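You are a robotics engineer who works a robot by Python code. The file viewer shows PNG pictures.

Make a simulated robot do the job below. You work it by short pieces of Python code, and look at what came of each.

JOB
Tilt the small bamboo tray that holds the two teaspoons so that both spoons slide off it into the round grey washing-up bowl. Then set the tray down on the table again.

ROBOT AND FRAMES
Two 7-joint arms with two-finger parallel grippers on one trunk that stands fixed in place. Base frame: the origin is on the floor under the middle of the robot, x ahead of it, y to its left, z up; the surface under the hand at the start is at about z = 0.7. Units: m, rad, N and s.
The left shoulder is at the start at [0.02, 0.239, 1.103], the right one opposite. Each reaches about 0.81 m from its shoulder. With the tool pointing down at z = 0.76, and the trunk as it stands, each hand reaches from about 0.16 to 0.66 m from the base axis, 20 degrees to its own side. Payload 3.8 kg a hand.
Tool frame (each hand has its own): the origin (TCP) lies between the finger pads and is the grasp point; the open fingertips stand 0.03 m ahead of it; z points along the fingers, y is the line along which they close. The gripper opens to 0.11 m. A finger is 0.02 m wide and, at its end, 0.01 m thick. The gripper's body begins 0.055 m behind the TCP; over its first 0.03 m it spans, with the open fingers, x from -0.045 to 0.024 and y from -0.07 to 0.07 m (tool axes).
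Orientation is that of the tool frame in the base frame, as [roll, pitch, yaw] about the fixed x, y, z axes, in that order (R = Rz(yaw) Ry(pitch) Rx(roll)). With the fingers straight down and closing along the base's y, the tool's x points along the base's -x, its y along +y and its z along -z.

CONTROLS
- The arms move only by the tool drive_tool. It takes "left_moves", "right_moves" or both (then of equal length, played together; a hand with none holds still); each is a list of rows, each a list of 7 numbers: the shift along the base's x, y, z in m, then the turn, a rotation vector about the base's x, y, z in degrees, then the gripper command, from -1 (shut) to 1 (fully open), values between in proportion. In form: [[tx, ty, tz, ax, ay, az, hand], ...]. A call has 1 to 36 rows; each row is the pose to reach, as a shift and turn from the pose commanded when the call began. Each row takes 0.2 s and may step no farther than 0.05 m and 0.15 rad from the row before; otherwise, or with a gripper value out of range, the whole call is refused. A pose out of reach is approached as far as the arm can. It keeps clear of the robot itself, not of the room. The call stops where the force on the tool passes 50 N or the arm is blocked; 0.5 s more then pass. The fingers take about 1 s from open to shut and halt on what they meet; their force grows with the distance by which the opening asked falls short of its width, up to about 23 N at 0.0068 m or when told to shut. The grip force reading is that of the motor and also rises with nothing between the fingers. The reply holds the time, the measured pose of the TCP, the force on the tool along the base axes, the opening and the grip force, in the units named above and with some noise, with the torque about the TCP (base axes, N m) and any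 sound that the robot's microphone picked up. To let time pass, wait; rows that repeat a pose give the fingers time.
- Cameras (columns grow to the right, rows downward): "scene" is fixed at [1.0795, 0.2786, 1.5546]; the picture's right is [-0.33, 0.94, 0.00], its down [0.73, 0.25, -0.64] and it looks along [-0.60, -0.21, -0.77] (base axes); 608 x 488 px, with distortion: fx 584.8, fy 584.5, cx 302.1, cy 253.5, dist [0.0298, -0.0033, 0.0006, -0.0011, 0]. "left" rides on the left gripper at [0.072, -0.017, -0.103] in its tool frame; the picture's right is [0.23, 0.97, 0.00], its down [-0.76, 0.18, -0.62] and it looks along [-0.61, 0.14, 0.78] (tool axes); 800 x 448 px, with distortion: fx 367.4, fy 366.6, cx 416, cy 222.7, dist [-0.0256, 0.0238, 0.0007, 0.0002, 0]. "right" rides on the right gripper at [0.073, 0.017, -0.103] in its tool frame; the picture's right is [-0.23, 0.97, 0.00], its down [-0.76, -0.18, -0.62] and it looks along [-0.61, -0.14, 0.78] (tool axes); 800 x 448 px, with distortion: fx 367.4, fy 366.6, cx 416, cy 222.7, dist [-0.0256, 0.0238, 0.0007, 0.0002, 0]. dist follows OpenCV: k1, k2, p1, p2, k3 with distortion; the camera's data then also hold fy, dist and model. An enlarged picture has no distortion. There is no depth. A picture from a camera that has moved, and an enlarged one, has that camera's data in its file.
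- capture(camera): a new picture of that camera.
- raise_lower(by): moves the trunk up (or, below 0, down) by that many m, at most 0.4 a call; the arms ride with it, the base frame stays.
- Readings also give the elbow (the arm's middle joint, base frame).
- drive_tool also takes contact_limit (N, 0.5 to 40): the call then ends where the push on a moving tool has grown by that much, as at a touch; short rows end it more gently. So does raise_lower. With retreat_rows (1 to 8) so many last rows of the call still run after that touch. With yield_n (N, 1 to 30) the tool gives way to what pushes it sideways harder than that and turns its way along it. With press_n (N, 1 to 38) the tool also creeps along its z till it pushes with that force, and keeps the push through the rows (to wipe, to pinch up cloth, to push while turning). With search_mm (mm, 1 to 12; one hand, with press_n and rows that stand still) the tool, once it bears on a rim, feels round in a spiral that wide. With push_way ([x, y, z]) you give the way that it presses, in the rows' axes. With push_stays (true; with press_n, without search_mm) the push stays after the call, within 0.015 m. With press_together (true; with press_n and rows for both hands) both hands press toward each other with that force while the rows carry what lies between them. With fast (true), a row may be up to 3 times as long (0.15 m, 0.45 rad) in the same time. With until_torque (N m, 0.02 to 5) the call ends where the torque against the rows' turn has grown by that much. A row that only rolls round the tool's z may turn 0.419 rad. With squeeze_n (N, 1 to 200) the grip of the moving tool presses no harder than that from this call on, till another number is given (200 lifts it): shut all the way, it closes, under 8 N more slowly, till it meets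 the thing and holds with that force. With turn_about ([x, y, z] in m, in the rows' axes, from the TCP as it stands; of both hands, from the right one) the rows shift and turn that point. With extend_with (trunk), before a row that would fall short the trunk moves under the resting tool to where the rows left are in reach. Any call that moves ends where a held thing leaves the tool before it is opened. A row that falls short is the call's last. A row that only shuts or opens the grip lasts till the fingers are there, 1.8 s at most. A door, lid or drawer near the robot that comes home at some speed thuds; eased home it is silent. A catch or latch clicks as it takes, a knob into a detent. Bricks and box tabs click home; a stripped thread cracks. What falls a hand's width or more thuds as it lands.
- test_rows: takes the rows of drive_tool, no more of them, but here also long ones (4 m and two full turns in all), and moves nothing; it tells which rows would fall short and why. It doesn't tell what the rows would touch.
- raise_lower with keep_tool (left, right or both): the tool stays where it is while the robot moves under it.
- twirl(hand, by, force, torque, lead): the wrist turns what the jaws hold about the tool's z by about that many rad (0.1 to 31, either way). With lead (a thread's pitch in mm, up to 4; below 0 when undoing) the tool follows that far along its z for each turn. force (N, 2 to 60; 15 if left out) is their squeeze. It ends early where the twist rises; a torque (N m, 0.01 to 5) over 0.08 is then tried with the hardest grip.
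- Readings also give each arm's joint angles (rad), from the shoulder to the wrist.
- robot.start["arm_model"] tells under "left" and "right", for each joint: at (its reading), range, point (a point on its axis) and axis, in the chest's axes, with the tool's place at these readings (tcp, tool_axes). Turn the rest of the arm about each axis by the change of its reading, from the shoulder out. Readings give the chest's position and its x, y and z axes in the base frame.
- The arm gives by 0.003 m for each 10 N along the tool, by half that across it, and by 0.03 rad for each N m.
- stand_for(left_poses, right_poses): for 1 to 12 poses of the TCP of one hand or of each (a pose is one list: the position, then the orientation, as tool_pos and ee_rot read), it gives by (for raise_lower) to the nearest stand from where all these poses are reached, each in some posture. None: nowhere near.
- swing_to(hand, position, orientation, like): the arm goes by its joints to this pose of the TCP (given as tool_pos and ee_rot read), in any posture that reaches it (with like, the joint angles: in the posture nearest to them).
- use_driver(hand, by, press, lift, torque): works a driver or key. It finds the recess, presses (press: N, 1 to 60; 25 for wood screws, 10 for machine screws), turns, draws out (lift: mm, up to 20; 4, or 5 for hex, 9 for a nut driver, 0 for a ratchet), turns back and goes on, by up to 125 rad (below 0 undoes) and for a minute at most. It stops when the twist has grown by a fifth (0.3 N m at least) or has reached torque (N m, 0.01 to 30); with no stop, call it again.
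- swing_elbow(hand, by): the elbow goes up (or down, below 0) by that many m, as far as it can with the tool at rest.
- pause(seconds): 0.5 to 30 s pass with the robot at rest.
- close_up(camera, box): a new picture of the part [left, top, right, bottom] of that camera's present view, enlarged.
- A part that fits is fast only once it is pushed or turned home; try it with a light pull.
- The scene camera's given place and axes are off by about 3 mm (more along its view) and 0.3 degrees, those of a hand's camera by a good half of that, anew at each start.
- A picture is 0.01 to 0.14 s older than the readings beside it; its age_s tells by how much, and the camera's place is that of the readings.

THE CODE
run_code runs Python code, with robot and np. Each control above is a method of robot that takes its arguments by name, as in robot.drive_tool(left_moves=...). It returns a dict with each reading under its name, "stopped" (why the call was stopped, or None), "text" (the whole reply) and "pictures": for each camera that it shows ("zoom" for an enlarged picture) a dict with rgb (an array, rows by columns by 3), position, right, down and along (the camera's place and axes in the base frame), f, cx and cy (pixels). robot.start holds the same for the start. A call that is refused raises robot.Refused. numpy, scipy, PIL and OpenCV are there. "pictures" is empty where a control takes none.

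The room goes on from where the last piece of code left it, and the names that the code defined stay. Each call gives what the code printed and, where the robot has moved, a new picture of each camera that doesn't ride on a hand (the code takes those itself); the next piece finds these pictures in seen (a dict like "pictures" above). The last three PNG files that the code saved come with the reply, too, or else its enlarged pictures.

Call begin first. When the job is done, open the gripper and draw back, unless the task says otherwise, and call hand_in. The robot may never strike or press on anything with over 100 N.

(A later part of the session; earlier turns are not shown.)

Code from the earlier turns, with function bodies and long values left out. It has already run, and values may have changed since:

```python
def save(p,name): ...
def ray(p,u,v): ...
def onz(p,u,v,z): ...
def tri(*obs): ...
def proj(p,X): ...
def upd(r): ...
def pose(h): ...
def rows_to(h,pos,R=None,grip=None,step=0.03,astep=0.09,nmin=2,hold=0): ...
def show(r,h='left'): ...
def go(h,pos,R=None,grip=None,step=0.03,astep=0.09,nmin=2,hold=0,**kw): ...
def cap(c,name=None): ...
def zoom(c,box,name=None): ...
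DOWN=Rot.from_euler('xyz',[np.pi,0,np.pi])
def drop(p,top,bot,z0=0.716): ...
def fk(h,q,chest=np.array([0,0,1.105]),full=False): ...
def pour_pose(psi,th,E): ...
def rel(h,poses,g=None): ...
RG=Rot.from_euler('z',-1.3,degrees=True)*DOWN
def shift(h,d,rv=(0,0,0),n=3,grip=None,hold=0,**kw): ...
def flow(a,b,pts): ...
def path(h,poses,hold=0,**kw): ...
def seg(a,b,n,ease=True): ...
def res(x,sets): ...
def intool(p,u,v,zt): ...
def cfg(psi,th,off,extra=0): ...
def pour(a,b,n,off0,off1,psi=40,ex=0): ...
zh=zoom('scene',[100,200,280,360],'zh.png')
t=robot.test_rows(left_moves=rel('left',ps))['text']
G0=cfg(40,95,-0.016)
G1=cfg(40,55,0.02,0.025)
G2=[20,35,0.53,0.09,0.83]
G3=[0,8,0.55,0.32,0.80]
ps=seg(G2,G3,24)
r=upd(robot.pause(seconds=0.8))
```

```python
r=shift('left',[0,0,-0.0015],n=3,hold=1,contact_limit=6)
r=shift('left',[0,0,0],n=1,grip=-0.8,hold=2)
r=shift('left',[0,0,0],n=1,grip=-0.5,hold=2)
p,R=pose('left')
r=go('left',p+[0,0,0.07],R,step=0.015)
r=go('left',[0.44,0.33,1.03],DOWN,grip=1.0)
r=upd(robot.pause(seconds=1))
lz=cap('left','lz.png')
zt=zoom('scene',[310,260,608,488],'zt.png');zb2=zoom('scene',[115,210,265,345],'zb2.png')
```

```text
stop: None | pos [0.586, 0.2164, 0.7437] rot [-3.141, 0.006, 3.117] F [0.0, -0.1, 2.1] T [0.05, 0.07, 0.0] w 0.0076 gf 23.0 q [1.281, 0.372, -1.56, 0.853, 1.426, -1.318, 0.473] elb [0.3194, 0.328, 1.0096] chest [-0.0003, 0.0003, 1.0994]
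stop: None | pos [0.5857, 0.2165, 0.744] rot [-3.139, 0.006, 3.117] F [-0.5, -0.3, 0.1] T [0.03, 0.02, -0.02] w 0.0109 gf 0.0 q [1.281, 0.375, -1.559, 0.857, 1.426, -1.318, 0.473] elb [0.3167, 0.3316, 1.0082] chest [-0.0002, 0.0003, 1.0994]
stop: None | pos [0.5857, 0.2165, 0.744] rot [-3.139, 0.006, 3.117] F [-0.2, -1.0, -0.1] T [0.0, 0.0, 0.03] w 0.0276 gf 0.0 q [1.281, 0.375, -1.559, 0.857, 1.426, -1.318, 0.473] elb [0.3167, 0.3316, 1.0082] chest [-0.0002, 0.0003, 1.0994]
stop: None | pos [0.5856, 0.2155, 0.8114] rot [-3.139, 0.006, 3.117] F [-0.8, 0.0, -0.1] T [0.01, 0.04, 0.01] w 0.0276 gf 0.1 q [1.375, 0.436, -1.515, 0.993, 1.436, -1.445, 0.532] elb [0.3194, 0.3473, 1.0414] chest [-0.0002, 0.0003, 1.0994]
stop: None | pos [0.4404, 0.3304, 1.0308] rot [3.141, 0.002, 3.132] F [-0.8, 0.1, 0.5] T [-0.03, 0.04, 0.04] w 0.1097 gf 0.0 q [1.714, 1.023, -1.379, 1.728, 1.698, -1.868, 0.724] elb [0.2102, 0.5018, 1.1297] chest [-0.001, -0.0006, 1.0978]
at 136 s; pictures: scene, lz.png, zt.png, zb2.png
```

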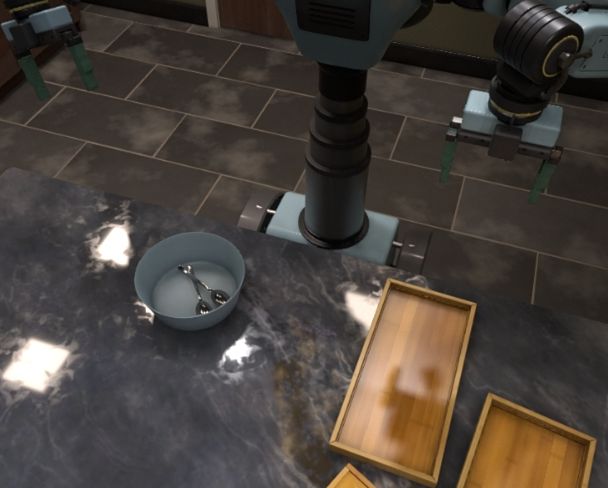

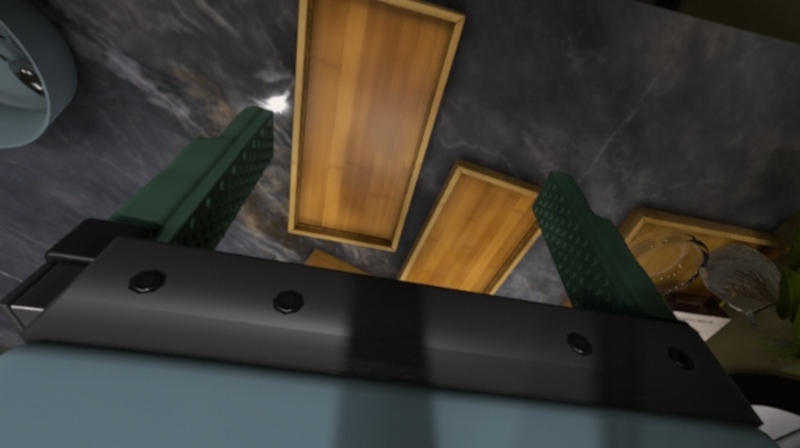

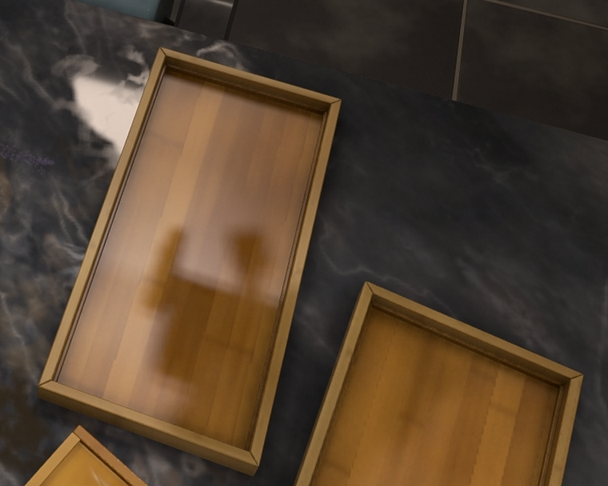

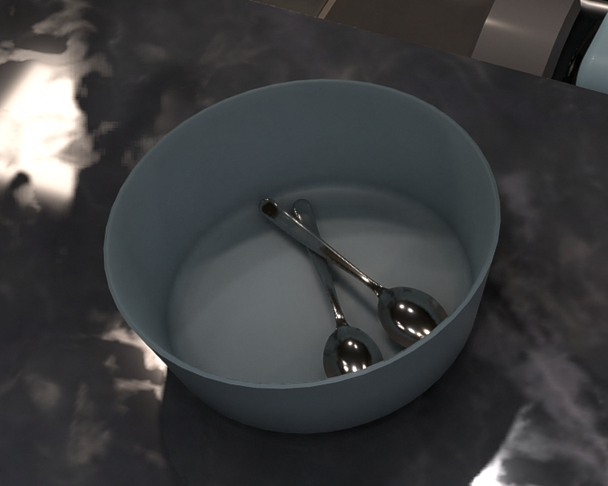

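Request:
hand_in()

```text
Handed in.
```

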